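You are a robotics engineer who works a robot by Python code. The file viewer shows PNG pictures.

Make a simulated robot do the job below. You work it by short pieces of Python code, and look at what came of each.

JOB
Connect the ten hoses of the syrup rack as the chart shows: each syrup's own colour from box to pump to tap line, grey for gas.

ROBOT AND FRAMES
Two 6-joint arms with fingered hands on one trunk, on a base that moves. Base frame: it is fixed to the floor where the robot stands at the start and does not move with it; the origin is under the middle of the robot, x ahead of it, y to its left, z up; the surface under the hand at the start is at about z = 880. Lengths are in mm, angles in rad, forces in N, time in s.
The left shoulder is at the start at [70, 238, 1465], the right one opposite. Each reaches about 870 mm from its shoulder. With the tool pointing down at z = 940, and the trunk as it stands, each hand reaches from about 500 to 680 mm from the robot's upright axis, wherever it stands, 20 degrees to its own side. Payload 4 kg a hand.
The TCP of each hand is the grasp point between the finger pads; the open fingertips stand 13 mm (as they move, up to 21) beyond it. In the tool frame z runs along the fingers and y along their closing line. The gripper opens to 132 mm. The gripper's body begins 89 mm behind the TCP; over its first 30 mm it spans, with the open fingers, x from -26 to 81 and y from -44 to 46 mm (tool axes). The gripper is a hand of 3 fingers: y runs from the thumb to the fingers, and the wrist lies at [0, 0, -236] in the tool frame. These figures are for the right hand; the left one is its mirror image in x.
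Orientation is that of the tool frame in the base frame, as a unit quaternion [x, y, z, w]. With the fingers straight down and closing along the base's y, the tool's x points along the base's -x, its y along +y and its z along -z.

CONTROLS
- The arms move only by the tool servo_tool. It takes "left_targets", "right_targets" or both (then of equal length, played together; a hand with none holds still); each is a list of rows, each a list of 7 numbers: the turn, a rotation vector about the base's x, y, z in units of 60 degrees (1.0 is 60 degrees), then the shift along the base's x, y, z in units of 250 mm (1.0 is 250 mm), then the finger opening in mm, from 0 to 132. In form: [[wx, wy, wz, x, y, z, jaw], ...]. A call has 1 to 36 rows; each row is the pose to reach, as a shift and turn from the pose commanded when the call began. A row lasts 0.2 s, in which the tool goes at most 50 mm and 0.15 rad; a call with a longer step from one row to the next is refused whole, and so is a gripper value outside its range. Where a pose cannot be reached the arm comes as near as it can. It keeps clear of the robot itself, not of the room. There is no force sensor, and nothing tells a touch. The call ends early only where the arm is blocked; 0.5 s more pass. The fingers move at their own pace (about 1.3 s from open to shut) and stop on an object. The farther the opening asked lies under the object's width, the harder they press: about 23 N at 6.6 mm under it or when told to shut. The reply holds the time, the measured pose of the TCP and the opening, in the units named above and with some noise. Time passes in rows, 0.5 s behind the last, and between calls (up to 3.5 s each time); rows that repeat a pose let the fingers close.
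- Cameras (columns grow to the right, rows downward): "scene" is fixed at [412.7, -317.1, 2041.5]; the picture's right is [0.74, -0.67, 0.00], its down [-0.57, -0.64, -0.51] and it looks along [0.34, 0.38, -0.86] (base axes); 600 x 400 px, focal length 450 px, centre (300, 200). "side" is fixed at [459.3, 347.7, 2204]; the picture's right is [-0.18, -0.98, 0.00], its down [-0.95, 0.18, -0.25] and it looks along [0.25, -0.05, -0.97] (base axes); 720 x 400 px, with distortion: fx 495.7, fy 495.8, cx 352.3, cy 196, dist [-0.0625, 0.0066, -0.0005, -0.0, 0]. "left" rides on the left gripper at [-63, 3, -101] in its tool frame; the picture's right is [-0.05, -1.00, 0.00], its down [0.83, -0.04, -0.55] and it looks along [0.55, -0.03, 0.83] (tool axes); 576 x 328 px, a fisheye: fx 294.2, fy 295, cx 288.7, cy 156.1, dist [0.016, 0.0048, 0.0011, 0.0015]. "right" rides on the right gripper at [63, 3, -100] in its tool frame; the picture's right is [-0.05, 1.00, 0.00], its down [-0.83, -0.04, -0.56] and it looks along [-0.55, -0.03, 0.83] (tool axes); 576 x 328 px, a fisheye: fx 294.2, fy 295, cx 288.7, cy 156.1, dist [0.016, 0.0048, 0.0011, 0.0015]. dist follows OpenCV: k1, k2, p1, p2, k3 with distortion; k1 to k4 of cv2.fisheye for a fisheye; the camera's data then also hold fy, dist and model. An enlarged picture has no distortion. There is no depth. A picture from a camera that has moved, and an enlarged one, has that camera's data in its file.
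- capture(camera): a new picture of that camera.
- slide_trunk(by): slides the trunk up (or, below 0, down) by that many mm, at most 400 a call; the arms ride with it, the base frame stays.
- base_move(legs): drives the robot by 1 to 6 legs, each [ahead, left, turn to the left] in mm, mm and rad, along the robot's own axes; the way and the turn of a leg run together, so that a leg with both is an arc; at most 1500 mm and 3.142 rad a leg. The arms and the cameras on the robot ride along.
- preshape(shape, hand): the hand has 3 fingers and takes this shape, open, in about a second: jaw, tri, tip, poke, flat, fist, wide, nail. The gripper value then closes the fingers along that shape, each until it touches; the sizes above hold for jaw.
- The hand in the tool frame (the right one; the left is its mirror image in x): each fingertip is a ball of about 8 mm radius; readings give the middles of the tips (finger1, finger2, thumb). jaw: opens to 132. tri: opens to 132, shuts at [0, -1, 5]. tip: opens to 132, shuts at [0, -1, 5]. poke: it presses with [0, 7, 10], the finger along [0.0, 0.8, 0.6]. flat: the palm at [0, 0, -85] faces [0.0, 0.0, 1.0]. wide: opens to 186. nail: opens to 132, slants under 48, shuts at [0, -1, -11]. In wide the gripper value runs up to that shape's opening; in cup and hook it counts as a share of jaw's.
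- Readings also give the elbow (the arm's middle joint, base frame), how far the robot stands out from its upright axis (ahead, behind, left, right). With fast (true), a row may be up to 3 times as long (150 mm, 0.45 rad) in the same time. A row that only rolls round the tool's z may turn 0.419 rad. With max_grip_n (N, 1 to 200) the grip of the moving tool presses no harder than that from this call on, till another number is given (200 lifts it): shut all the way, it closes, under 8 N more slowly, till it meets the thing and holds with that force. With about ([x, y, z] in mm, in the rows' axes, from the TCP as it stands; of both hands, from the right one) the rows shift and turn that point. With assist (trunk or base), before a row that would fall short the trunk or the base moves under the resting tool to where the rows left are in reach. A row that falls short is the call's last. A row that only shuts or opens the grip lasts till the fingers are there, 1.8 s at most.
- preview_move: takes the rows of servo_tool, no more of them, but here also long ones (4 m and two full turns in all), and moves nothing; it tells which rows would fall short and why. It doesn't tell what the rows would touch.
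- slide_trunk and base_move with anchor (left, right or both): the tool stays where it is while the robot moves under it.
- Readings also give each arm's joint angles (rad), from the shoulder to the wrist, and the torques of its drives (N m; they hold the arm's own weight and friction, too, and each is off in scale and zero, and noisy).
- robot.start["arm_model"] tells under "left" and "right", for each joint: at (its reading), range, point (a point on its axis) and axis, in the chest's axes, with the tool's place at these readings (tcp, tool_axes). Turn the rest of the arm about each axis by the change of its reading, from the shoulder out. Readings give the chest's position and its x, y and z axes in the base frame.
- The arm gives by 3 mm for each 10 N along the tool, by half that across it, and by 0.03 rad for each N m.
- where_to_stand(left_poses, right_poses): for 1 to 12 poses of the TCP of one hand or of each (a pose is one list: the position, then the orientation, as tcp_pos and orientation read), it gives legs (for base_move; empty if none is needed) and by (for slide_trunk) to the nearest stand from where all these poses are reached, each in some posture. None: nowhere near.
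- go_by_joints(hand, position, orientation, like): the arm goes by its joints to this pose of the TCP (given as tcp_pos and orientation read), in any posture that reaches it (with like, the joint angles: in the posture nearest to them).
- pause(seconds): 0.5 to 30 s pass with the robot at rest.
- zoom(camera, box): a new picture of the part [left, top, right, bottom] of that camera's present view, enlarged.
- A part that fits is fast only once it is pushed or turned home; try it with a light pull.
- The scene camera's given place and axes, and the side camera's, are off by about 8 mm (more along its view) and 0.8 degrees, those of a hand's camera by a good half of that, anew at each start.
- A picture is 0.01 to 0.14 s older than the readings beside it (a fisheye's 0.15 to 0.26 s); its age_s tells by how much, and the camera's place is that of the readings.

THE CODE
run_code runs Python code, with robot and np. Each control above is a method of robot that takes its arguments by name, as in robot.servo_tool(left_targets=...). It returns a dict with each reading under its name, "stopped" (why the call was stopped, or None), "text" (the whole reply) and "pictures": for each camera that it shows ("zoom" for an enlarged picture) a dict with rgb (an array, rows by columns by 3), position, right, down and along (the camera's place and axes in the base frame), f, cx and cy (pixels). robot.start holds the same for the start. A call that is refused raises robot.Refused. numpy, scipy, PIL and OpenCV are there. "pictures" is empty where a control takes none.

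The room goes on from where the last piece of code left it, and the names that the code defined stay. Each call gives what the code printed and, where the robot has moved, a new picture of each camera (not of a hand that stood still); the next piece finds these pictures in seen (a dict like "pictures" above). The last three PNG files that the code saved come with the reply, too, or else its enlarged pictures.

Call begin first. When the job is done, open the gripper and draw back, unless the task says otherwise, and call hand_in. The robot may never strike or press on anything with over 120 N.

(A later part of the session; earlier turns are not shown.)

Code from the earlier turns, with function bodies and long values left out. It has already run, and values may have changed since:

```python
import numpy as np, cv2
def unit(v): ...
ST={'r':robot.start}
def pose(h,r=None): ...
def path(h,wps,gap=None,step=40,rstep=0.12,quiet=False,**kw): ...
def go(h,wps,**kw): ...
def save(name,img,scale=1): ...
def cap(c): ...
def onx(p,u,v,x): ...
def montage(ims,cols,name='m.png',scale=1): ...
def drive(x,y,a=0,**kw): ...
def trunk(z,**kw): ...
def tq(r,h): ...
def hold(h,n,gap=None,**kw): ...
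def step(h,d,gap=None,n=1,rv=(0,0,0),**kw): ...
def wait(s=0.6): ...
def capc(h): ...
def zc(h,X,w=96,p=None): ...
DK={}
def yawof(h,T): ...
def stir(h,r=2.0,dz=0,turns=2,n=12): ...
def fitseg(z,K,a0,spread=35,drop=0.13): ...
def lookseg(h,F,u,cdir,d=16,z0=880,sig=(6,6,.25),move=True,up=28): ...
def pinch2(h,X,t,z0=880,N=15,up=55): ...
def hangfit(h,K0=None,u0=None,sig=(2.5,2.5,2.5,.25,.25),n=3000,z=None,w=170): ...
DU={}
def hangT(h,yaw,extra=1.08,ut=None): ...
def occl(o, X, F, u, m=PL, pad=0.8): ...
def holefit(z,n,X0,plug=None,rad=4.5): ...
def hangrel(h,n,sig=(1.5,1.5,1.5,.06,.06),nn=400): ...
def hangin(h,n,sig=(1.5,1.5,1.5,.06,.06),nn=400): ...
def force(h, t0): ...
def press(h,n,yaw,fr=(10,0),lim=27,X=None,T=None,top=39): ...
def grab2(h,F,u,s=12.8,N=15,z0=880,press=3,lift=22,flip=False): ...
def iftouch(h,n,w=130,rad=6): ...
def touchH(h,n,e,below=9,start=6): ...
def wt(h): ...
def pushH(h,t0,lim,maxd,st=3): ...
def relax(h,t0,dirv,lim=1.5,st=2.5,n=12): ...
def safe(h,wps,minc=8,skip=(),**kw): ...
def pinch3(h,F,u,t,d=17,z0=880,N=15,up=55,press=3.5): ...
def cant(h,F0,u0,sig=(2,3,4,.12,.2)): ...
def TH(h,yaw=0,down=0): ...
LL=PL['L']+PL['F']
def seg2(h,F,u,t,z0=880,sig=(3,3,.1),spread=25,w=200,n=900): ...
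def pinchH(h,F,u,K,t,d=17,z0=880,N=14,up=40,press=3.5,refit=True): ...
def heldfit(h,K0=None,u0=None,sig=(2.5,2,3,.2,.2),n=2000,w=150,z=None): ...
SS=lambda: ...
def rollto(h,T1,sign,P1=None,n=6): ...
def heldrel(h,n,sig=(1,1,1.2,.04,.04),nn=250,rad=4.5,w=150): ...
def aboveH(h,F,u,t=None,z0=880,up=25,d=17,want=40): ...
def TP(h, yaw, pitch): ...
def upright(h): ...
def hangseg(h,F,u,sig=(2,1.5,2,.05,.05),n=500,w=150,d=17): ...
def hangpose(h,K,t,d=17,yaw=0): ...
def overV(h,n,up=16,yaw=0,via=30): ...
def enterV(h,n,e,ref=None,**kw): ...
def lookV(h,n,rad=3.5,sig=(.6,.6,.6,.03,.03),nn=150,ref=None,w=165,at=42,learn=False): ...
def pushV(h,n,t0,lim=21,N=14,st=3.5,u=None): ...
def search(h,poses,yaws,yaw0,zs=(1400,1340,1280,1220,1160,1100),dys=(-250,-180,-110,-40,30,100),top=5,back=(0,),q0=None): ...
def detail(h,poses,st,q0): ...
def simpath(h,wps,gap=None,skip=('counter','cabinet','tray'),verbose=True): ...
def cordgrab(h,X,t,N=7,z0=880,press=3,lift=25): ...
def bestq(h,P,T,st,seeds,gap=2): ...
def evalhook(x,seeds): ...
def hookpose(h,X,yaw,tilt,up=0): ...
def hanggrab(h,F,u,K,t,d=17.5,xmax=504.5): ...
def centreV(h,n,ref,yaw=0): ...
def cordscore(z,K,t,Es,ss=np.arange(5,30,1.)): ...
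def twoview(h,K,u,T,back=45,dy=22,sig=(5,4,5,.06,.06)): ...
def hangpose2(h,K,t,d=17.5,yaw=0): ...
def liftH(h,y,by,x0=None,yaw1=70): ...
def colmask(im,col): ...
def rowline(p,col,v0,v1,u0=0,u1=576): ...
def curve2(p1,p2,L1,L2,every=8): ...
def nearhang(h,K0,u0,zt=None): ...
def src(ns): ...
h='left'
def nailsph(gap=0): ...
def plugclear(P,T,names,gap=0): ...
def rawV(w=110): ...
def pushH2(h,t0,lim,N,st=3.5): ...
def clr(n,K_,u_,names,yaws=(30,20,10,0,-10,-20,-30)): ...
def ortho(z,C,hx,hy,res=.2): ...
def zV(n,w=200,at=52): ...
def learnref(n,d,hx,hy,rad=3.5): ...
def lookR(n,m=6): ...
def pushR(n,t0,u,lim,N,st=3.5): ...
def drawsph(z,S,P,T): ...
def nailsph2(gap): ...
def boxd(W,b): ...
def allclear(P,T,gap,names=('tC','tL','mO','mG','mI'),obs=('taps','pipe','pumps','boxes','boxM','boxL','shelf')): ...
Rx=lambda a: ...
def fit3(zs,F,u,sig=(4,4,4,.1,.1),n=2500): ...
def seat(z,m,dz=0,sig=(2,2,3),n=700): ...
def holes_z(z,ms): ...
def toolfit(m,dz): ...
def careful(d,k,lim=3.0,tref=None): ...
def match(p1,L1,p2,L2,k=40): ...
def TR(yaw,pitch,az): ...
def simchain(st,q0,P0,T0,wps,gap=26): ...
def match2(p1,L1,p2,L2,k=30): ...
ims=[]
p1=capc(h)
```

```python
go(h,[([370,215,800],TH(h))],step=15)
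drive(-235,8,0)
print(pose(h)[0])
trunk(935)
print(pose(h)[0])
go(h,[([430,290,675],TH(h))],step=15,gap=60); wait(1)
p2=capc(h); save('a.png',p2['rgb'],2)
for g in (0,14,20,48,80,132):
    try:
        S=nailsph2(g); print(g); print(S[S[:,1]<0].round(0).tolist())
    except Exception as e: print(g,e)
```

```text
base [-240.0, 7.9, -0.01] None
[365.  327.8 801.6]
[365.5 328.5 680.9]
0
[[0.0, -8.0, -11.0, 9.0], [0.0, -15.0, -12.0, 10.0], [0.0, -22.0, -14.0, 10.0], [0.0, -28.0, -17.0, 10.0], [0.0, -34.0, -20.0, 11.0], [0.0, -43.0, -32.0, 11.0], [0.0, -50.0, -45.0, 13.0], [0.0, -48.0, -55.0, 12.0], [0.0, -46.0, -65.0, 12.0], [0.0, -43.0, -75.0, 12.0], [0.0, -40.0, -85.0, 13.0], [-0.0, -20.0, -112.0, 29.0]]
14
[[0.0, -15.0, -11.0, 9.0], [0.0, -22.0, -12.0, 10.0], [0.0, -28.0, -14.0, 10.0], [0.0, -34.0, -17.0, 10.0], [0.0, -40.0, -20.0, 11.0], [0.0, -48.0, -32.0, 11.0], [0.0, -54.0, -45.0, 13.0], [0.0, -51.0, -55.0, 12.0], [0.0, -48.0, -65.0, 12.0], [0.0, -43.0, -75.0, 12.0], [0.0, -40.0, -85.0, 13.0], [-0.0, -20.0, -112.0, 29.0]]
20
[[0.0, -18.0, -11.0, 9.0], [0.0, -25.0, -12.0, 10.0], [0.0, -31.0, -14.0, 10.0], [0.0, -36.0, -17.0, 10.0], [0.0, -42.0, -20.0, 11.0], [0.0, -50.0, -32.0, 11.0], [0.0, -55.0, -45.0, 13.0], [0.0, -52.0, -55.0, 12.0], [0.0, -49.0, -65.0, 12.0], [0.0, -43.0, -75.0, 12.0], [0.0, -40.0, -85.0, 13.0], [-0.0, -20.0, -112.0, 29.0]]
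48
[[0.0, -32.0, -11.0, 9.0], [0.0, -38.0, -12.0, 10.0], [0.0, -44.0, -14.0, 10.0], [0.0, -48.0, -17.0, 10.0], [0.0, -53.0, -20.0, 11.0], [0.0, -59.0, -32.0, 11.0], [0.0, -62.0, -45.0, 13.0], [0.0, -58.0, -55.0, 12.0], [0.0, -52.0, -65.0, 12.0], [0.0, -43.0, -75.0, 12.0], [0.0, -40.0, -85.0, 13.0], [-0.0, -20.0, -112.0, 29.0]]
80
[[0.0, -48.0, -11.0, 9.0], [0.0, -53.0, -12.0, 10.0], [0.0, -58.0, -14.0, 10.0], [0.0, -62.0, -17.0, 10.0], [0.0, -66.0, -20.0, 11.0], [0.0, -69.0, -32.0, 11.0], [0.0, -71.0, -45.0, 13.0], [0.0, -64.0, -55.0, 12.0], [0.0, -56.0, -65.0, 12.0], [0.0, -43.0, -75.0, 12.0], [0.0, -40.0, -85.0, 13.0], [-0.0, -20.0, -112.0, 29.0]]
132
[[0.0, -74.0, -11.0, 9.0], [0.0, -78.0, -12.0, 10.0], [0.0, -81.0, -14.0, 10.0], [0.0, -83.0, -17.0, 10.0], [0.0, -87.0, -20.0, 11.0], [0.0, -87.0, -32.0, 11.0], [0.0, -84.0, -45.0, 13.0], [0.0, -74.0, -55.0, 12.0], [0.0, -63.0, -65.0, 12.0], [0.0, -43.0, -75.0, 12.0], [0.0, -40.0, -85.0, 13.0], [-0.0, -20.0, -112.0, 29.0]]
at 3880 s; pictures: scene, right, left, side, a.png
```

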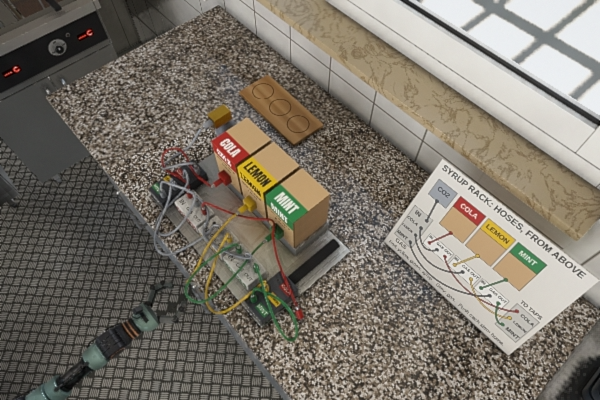

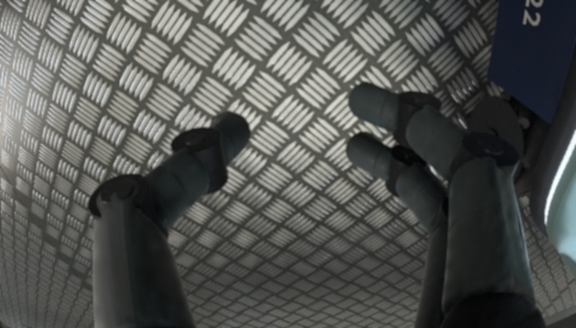

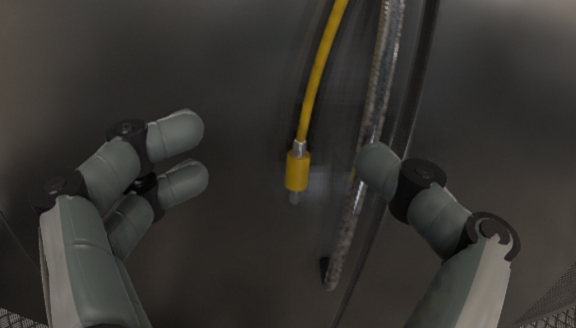

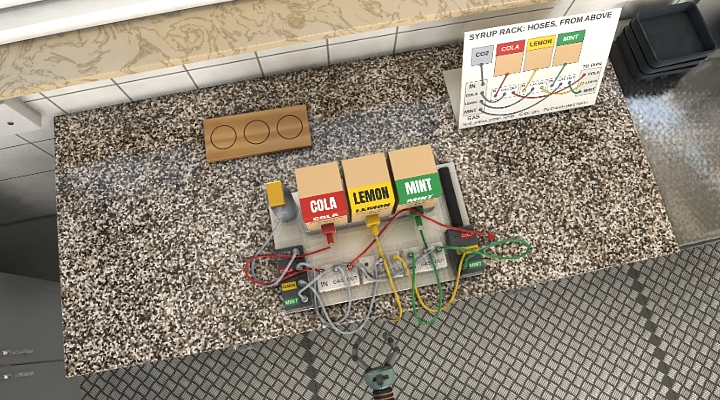

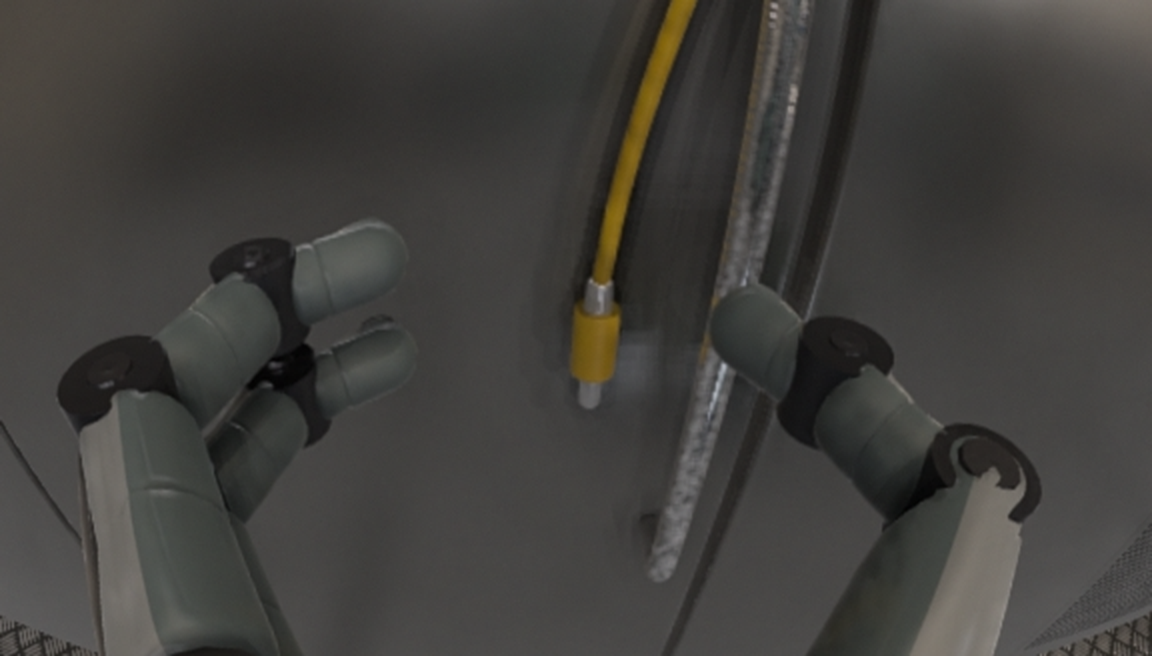

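```python
Kh=onx(p2,300.5,141,495); tp=onx(p2,294.5,204,495); print(Kh,tp)
F,u,K,t,s,im=hangseg(h,Kh+LL*unit(tp-Kh),unit(tp-Kh),sig=(5,2,5,.07,.07),n=2000)
for (a,b,v) in [(372,393,60),(366,386,100),(329,345,240)]:
    print(onx(p2,a,v,468),onx(p2,b,v,468))
go(h,[([430,345,675],TH(h))],step=15,gap=132); wait(1)
p3=capc(h); save('a.png',p3['rgb'],2); save('b.png',im)
print(ST['r']['left_fingertips'],pose(h)[0])
```

```text
[495.  274.1 636.6] [495.  274.4 580.9]
hangseg K [495.8 274.1 636.5] u [-0.06, 0.01, -1.0] 0.414 t [0.05, -0.13, 0.99] 0.49 tool [ 32.8 -13.7  68.1]
[468.  244.3 700.7] [468.  233.2 702. ]
[468.  243.9 679. ] [468.  232.8 680. ]
[468.  249.  570.6] [468.  237.  570.6]
[[-12.4, 74.1, 5.5], [11.6, 74.4, 5.3], [0.3, -76.4, 3.6]] [431.9 347.3 677.7]
at 3883 s; pictures: scene, left, side, a.png, b.png
```

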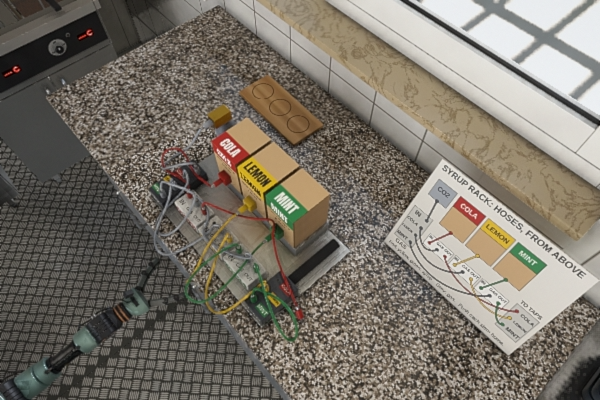

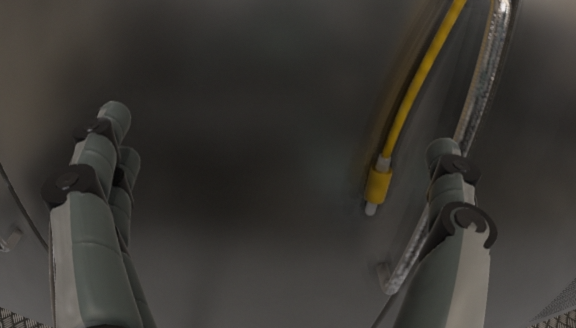

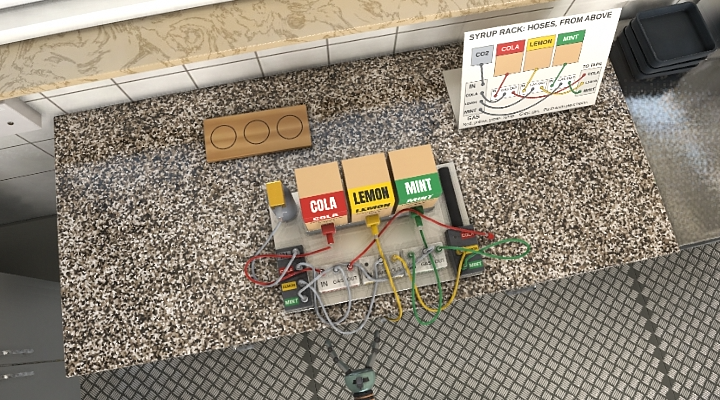

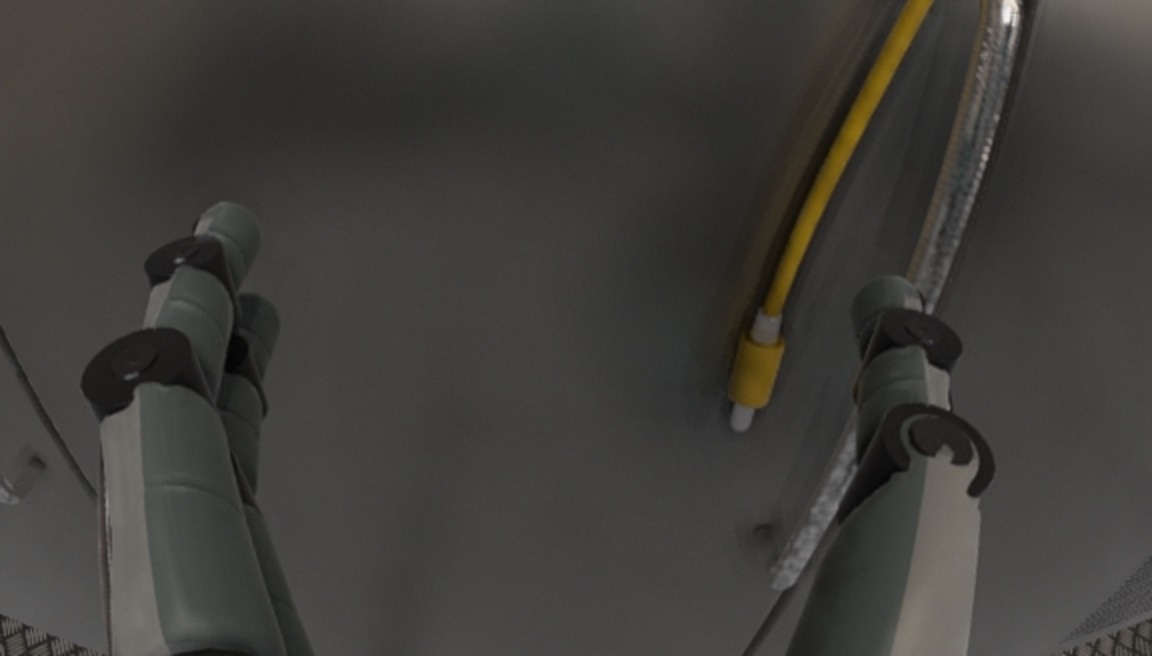

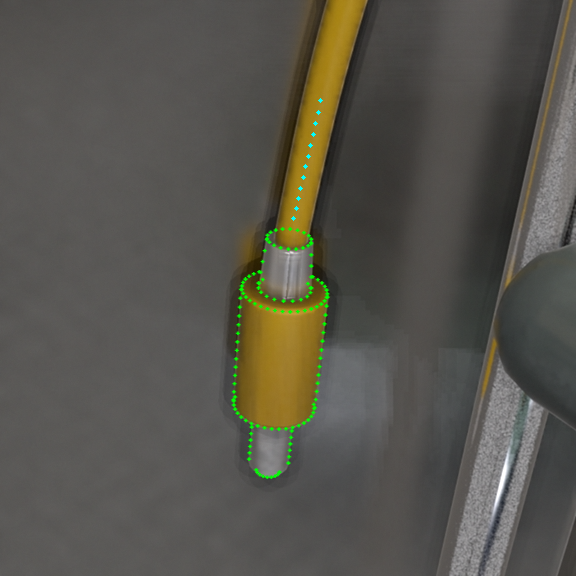

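```python
go(h,[([445,335,650],TH(h))],step=10); wait(.5); print(pose(h)[0])
tA=tq(ST['r'],h); ims=[]
for x in (460,474,487):
    path(h,[([x,335,650],TH(h))],step=5); wait(.5); print(pose(h)[0],force(h,tA))
    P,T=pose(h); ims.append(zc(h,P+T@np.array([0,-70,0.]),170)['rgb'])
montage(ims,3,'a.png')
```

```text
[446.6 336.1 650.8]
[459.3 334.8 649.6] [-2.6  0.4 -0.1]
[474.8 333.8 653.4] [-5.1  1.6  0.1]
[487.6 335.1 653. ] [-5.9  0.3  0.1]
at 3889 s; pictures: scene, left, side, a.png
```

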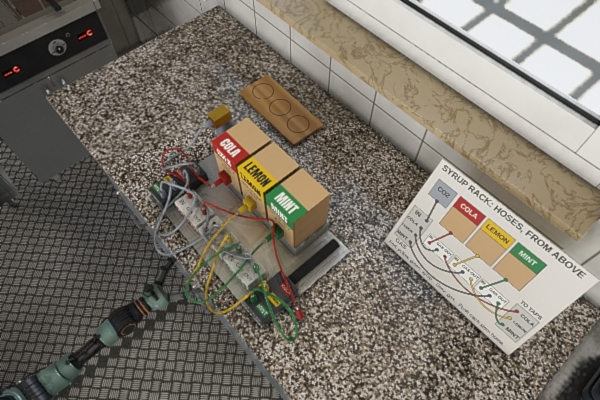

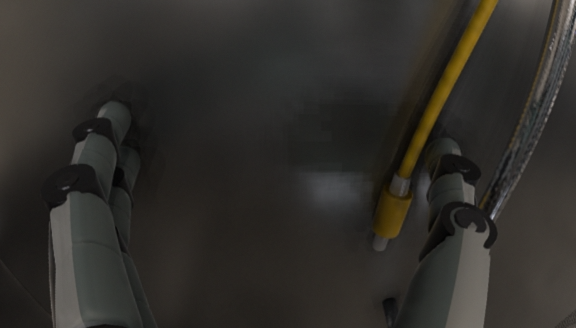

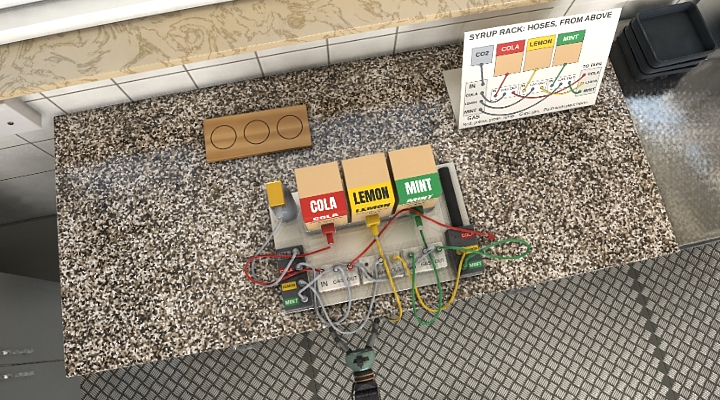

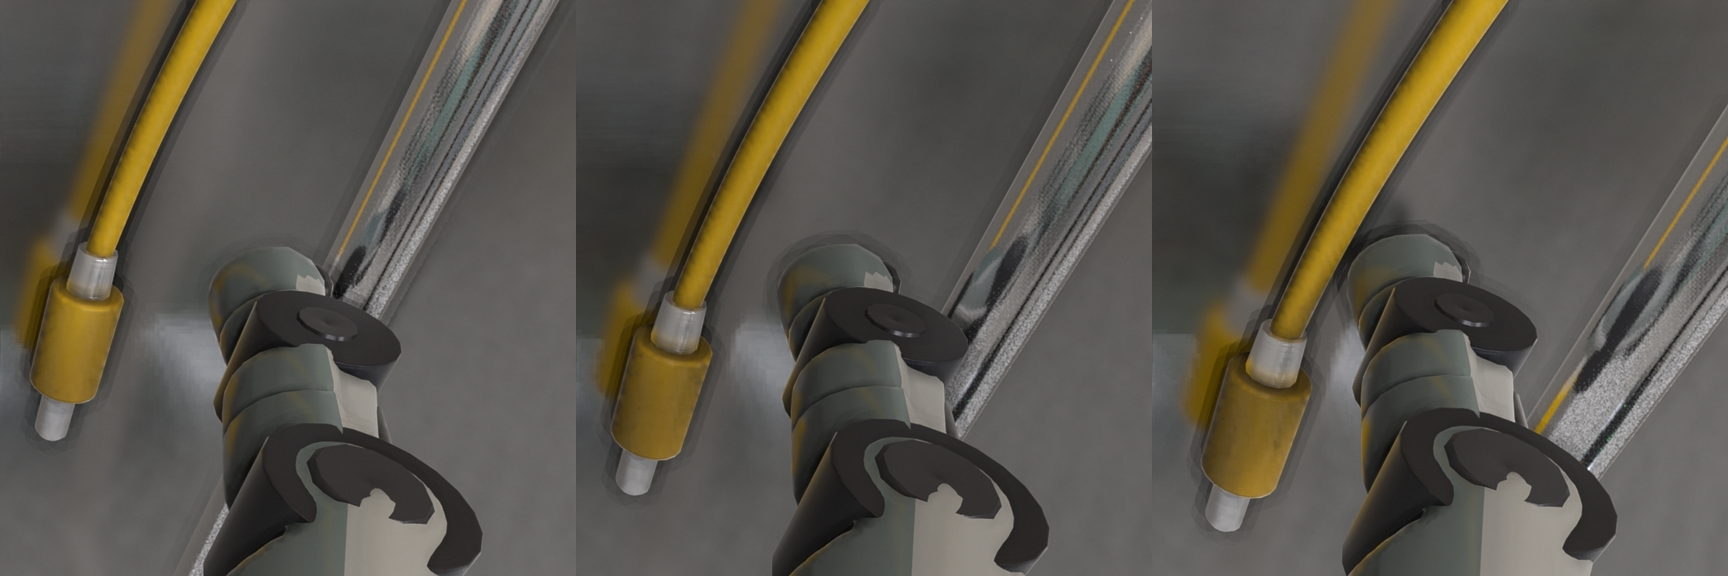

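```python
ims=[]
for g,dz in ((112,2),(92,4),(72,4)):
    r=step(h,[0,0,dz],gap=g,n=3); print(pose(h)[0],force(h,tA),r['left_fingertips'])
    P,T=pose(h); ims.append(zc(h,P+T@np.array([15,-g/2,5.]),170)['rgb'])
montage(ims,3,'a.png')
```

```text
[489.1 334.7 655.6] [-9.7  2.2  0.3] [[-12.5, 62.9, 5.3], [12.7, 64.3, 5.8], [0.9, -64.9, 3.7]]
[488.5 333.9 659.1] [-7.3  1.  -0.3] [[-12.3, 51.9, 5.1], [11.6, 52.0, 4.4], [0.2, -56.8, 5.2]]
[487.7 334.7 662.6] [-8.8  1.4  0.3] [[-11.6, 44.0, 4.4], [12.2, 44.3, 4.2], [0.3, -47.5, 3.9]]
at 3895 s; pictures: scene, left, side, a.png
```

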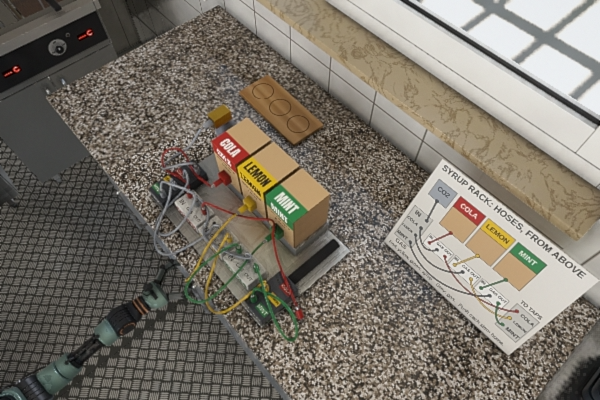

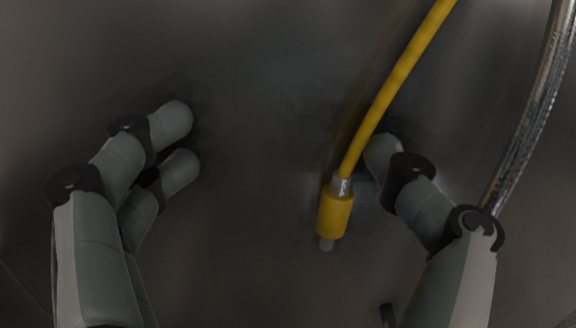

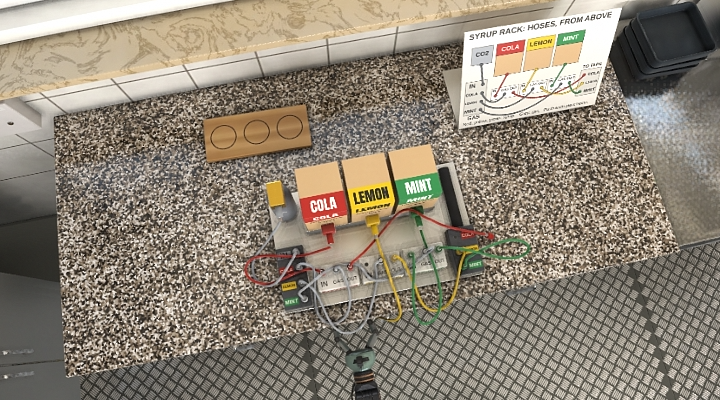

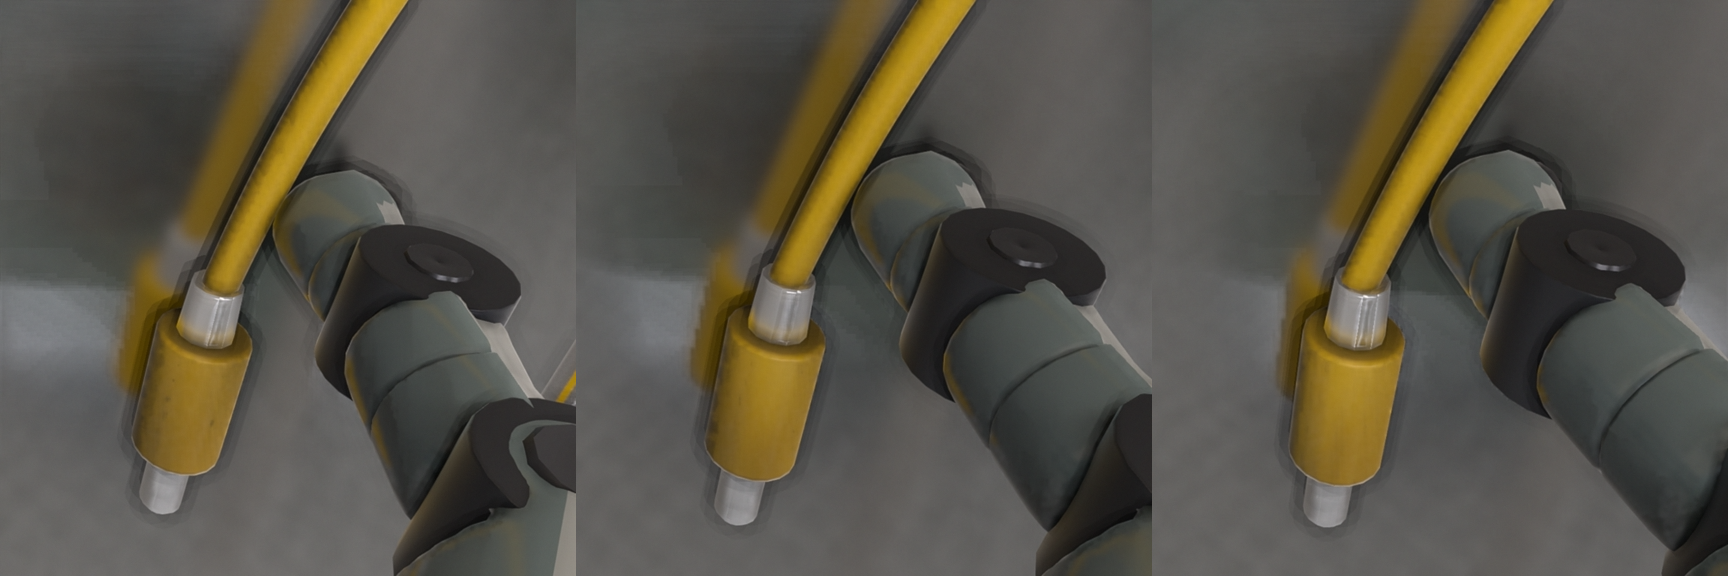

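```python
ims=[]
for g,dz in ((62,2),(54,2)):
    r=step(h,[0,0,dz],gap=g,n=3); print(pose(h)[0],force(h,tA),r['left_fingertips'],r['left_finger_gap'])
    P,T=pose(h); ims.append(zc(h,P+T@np.array([15,-g/2,5.]),170)['rgb'])
montage(ims,3,'a.png')
```

```text
[489.6 334.8 665.4] [-9.1  2.2  0.4] [[-11.4, 38.6, -1.2], [11.6, 37.5, -1.0], [0.8, -40.6, -2.0]] 63.1
[488.9 335.5 668. ] [-7.4  1.4 -0. ] [[-12.0, 34.9, -7.5], [12.2, 35.4, -6.3], [0.9, -36.0, -7.1]] 54.7
at 3899 s; pictures: scene, left, side, a.png
```

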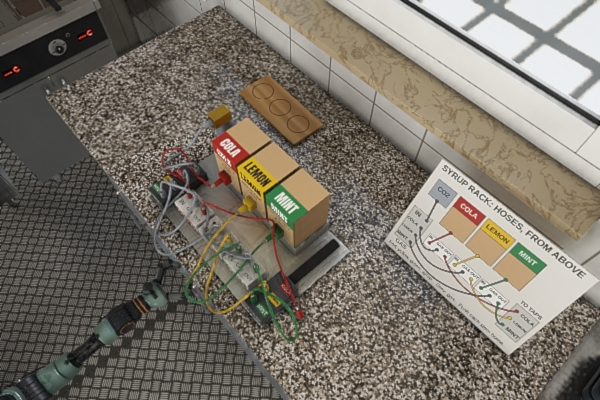

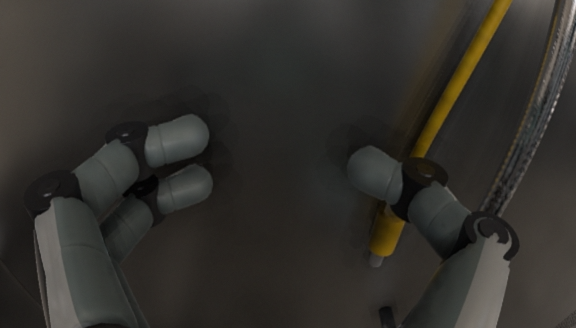

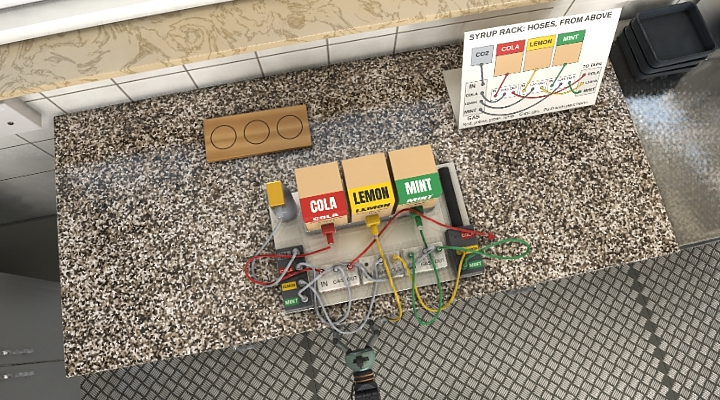

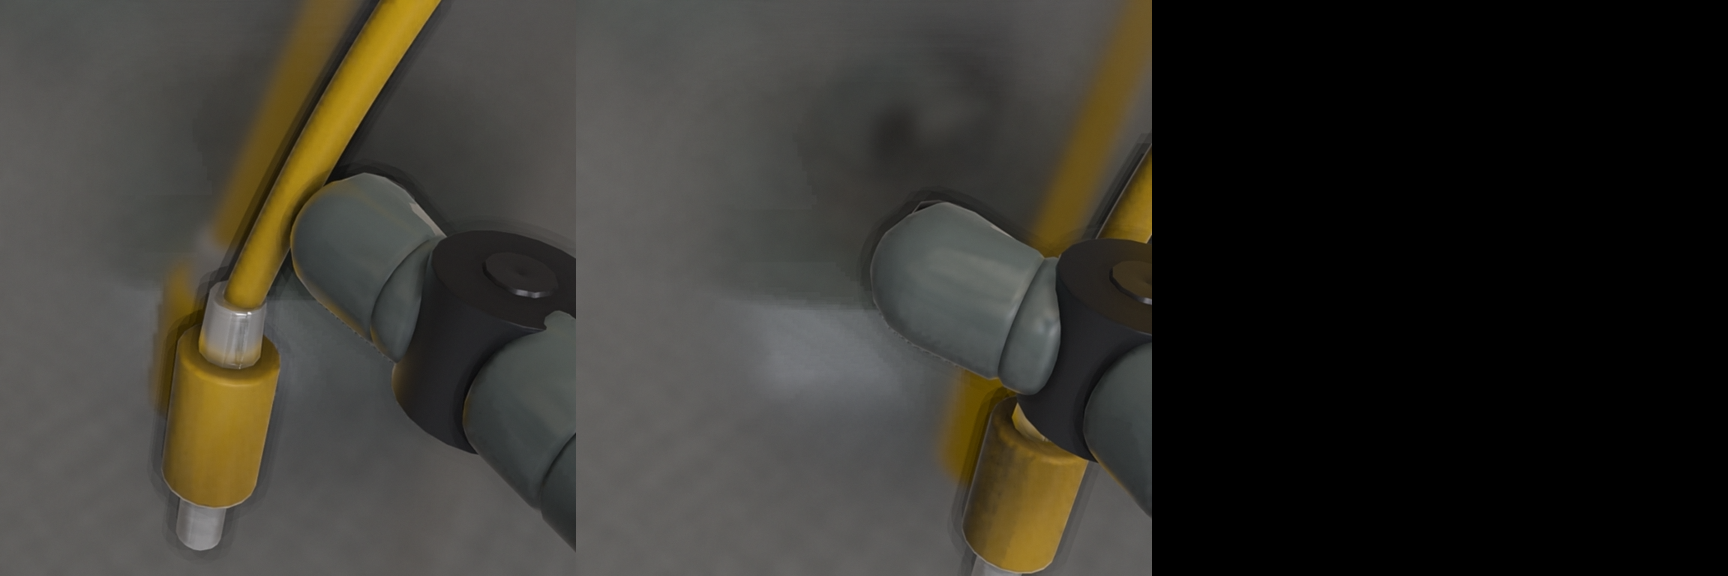

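```python
path(h,[([440,335,662],TH(h))],step=10); hold(h,4,gap=132)
path(h,[([445,335,651],TH(h))],step=10); wait(.5)
F,u,K,t,s,im=hangseg(h,F,u,sig=(3,3,3,.06,.06),n=1000); save('a.png',im); print(pose(h)[0])
```

```text
hangseg K [494.4 275.7 637.5] u [-0.03, 0.0, -1.0] 0.473 t [0.03, -0.14, 0.99] 0.43 tool [  9.3 -59.9  50. ]
[444.3 335.4 646.9]
at 3904 s; pictures: scene, left, side, a.png
```

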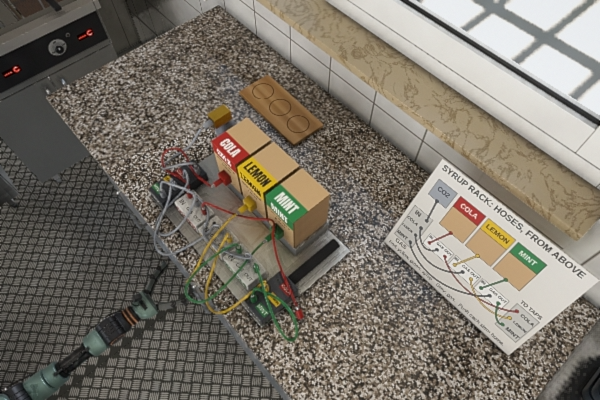

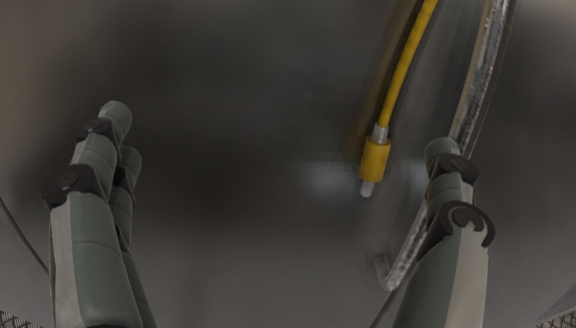

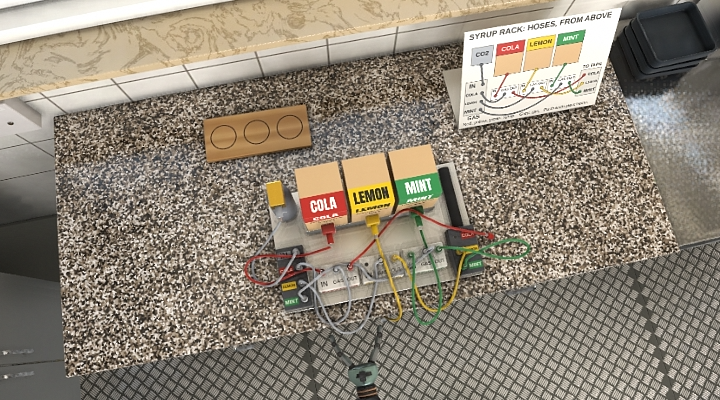

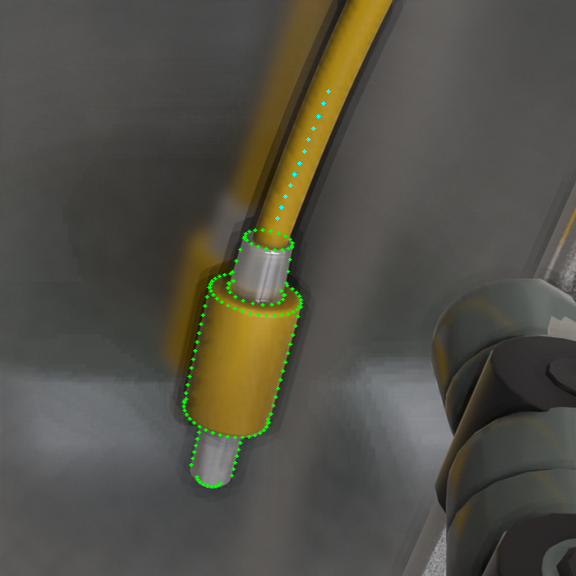

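```python
tA=tq(ST['r'],h); ims=[]
path(h,[([487.5,335.5,651],TH(h))],step=6); wait(.5); print(pose(h)[0],force(h,tA))
for g,dx,dz in ((112,0,2),(92,0,4),(74,0.5,4),(67,2.5,1),(62,3.5,1),(57,3.7,1),(52,3.6,1),(46,3,1)):
    r=step(h,[dx,0,dz],gap=g,n=3); P,T=pose(h); th=P+T@np.array(r['left_fingertips'][2]); print(g,P,force(h,tA),'thumb',th)
    if g<70: ims.append(zc(h,P+T@np.array([15,-g/2,0.]),170)['rgb'])
montage(ims,3,'a.png')
```

```text
[489.8 335.7 652.6] [-4.3 -0.3 -0.1]
112 [489.7 336.8 653.3] [-6.5  2.2 -0.1] thumb [495.8 276.5 653.9]
92 [489.1 337.  658.8] [-5.8  0.9 -0.2] thumb [493.2 280.7 658.5]
74 [487.8 336.7 664.4] [-5.9  0.3 -0. ] thumb [492.1 287.7 664.5]
67 [489.5 336.3 663.7] [-11.2   1.5  -0.6] thumb [491.8 299.5 663.9]
62 [494.7 334.5 665.8] [-10.8  -0.6  -0.2] thumb [494.3 298.5 666.2]
57 [499.5 335.6 666.9] [-8.7  1.2 -0.6] thumb [494.  298.3 666.9]
52 [501.5 337.  666.4] [-11.8   1.8  -0.1] thumb [491.6 305.8 666.8]
46 [507.  335.9 666.2] [-12.9   2.   -0.3] thumb [494.2 306.7 665.7]
at 3923 s; pictures: scene, left, side, a.png
```

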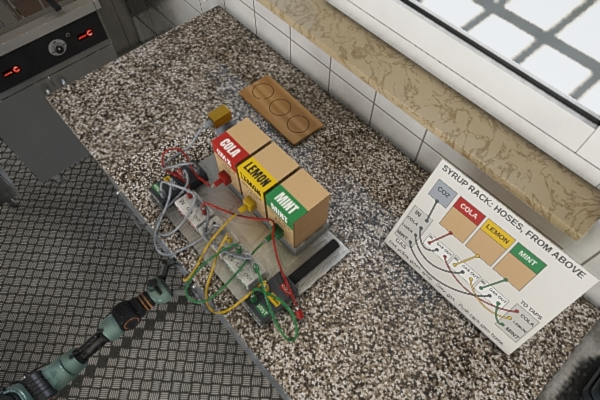

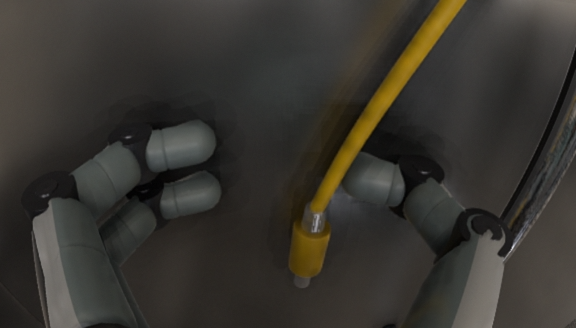

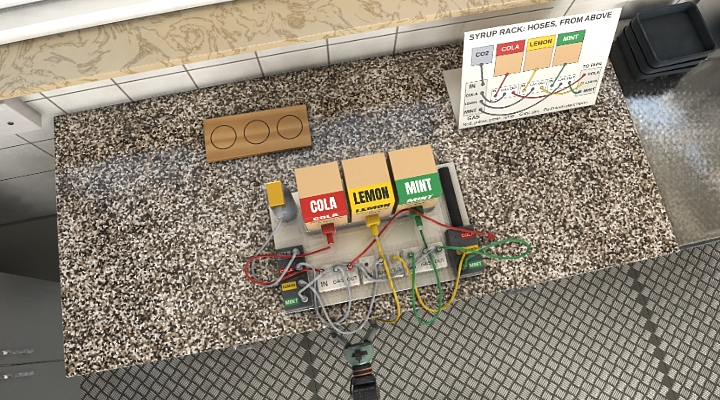

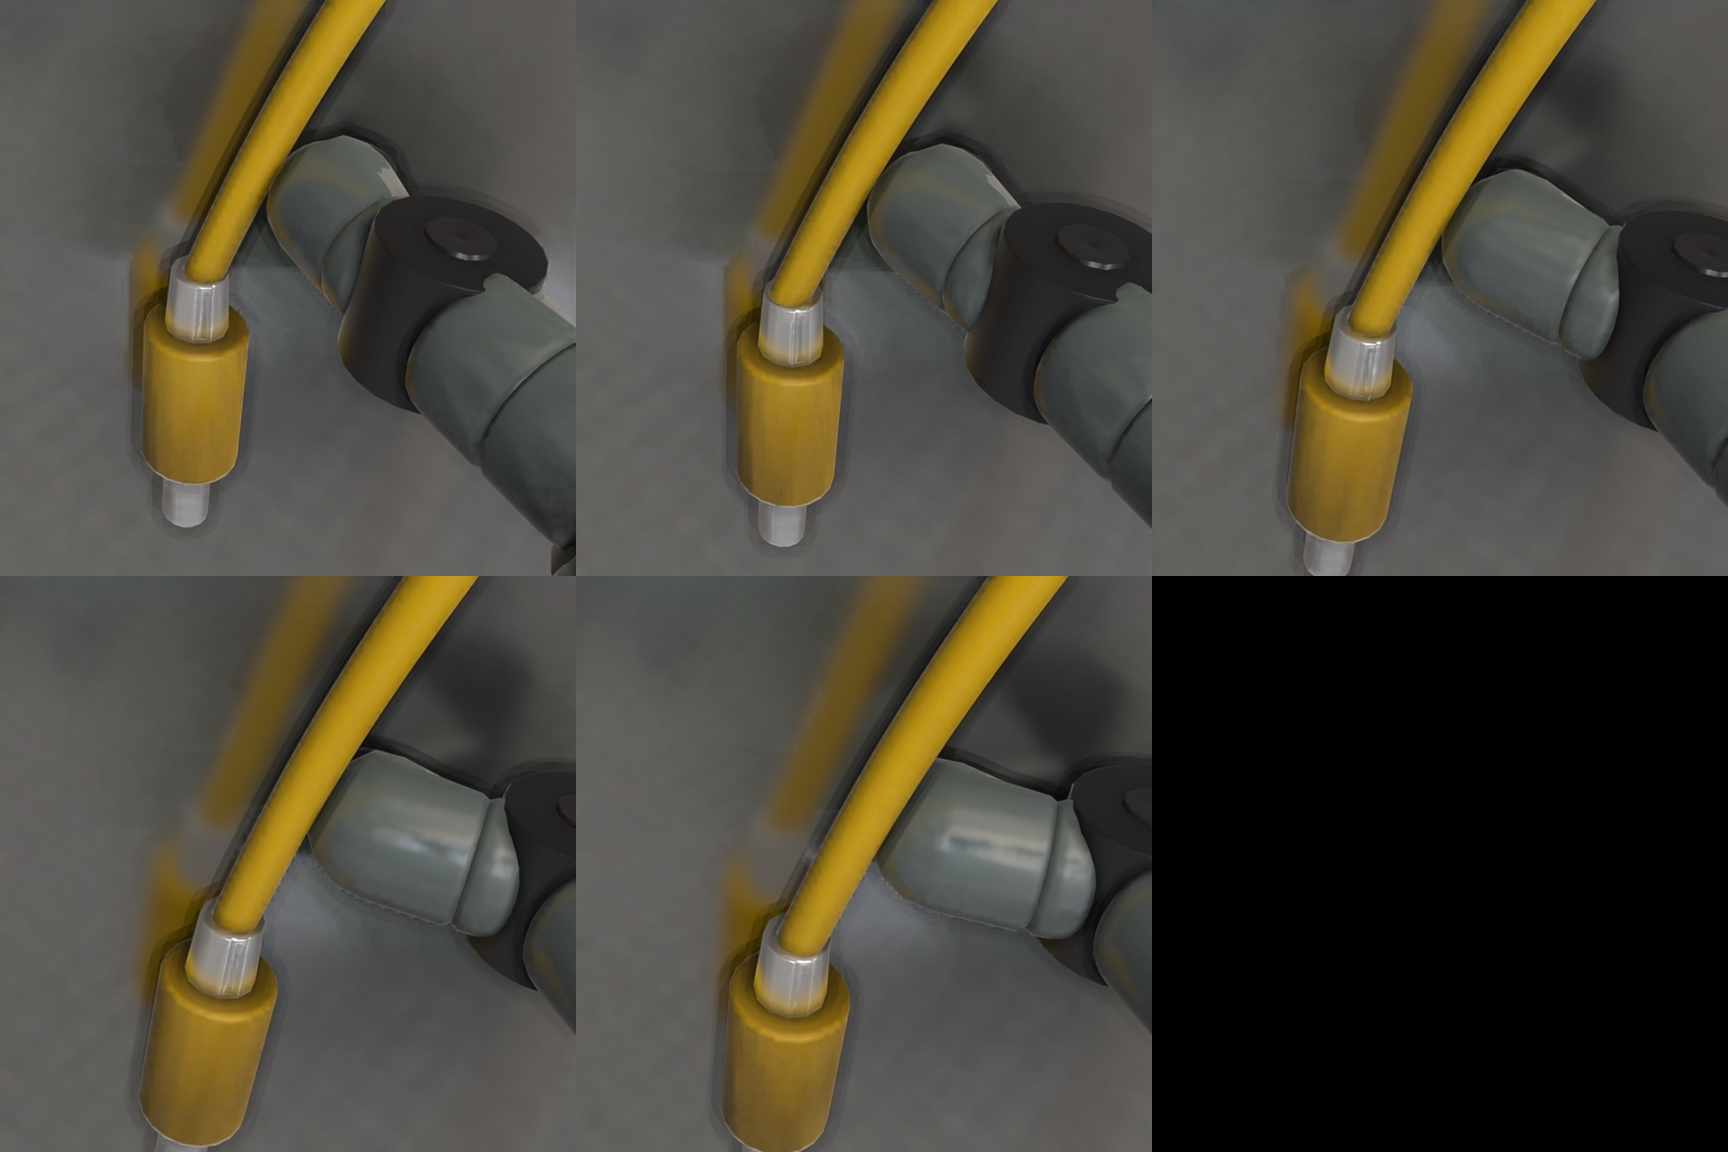

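```python
p1=capc(h); Kh=onx(p1,316.5,210,492); tp=onx(p1,302,287,494); print(Kh,tp)
F,u,K,t,s,im=hangseg(h,Kh+LL*unit(tp-Kh),unit(tp-Kh),sig=(4,2,4,.07,.07),n=2500); save('a.png',im)
P,T=hangpose(h,K,t,16); print(P,T,pose(h)[0])
```

```text
[492.  319.4 648.4] [494.  320.  585.8]
hangseg K [489.6 320.  651.8] u [0.01, 0.0, -1.0] 0.344 t [-0.01, -0.31, 0.95] 0.32 tool [ 14.6 -15.2 -15.3]
[500.8 315.1 667.1] [[-0.   0.   1. ]
 [ 0.3  1.  -0. ]
 [-1.   0.3 -0. ]] [504.9 335.3 666.4]
at 3925 s; pictures: scene, left, side, a.png
```

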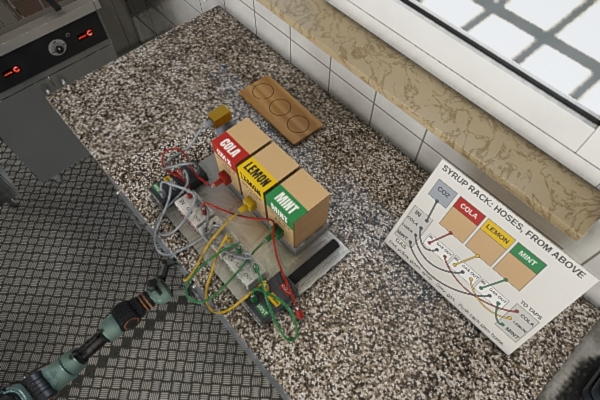

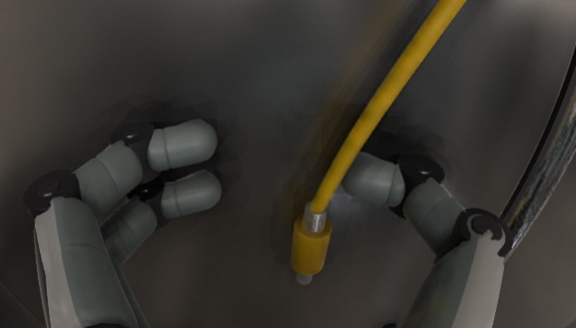

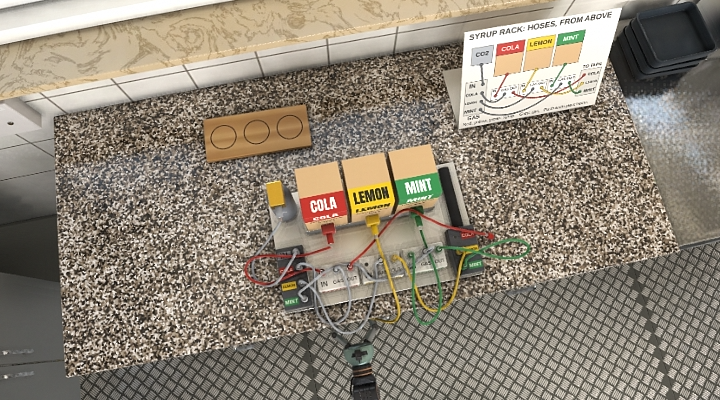

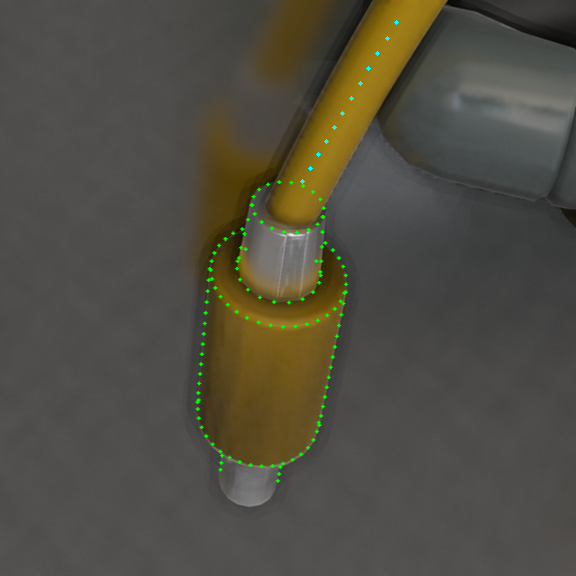

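```python
P0,T0=pose(h); P0=np.array([505.5,335.5,666.4]); thumb=P0+TH(h)@np.array([0,-31,-11.])
T1=T
def atthumb(g,T_,dx=0): return thumb+[dx,0,0]-T_@np.array([0,-(8+g/2),-11.])
path(h,[(atthumb(46,T1,-2),T1)],step=4); wait(.5); print(pose(h)[0])
ims=[]
for g in (38,30,22):
    P,T_=pose(h); path(h,[(atthumb(g,T1,-3),T1)],step=2,gap=g); wait(.5); print(pose(h)[0],ST['r']['left_fingertips'])
F,u,K,t,s,im=hangseg(h,F,u,sig=(3,3,3,.07,.07),n=1500); save('a.png',im)
```

```text
[502.9 334.1 676. ]
[504.7 331.6 677. ] [[-12.1, 27.0, -11.3], [12.1, 26.7, -11.7], [-0.2, -27.7, -12.2]]
[503.6 324.4 672.1] [[-11.7, 23.5, -10.9], [12.1, 22.5, -10.6], [0.1, -24.0, -11.5]]
[501.8 321.3 673. ] [[-12.0, 18.0, -12.0], [11.7, 17.8, -11.9], [0.5, -18.7, -12.5]]
hangseg K [488.9 323.1 650.9] u [0.01, 0.03, -1.0] 0.346 t [-0.01, -0.31, 0.95] 0.28 tool [ 18.9  -8.1 -13.6]
at 3936 s; pictures: scene, left, side, a.png
```

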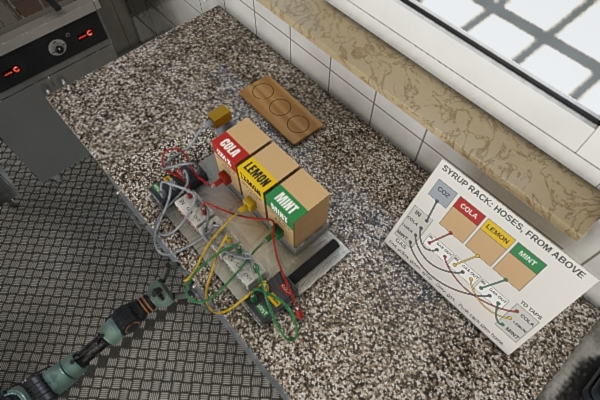

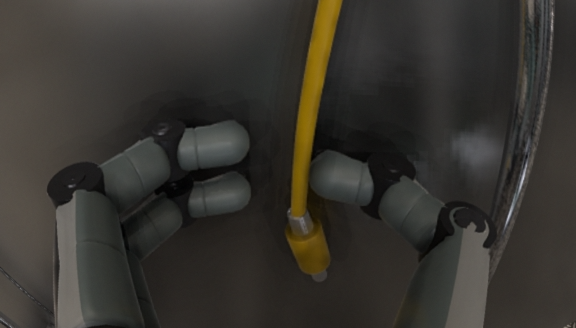

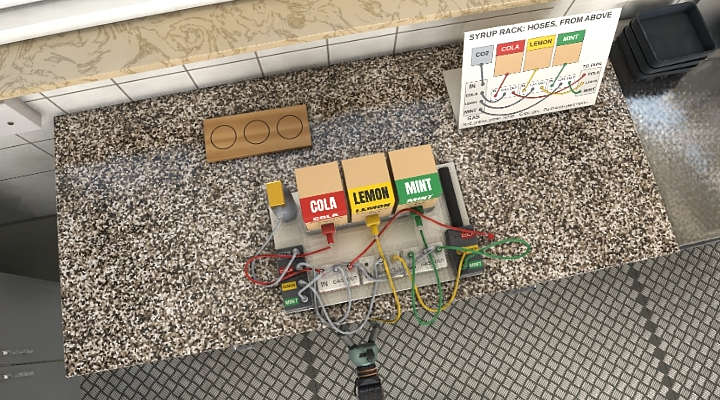

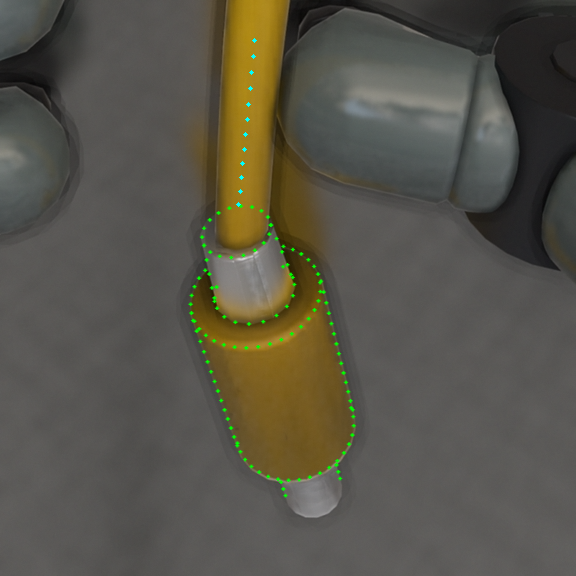

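```python
P,T_=pose(h)
step(h,T1@np.array([3.0,-2.0,0]),n=3,gap=16); wait(.5)
F,u,K,t,s,im0=hangseg(h,F,u,sig=(2,2,2,.05,.05),n=800)
P,T_=pose(h); Kt=T_.T@(K-P)
step(h,T1@np.array([np.clip(Kt[0]-16,-2,2),-2.0,0]),n=2)
r=hold(h,7,gap=0,max_grip_n=14); print(r['left_fingertips'])
step(h,[-20,8,3],n=4); r=step(h,[-45,0,12],n=4); print(r['left_fingertips'],pose(h)[0]); wait(1)
tip,u,s,im,z=heldfit(h,[16,-5,-12],[1,-.25,0]); montage([im0,im],2,'a.png'); print(DK[h],DU[h],s)
```

```text
hangseg K [487.5 322.3 648.6] u [0.01, 0.01, -1.0] 0.321 t [-0.01, -0.33, 0.94] 0.27 tool [ 16.2  -5.3 -13.1]
[[-11.9, 6.8, -10.2], [12.0, 5.0, -10.4], [0.3, -11.2, -11.9]]
[[-11.9, 6.8, -10.2], [12.0, 5.0, -10.4], [0.3, -11.2, -11.9]] [434.3 328.2 683.8]
hang K [ 16.8  -5.3 -13.7] u tool [0.955, -0.298, 0.005] tip [422.  329.8 612.2] lean [0.7 0.3] 0.366
[ 16.8  -5.3 -13.7] [ 1.  -0.3  0. ] 0.366
at 3949 s; pictures: scene, left, side, a.png
```

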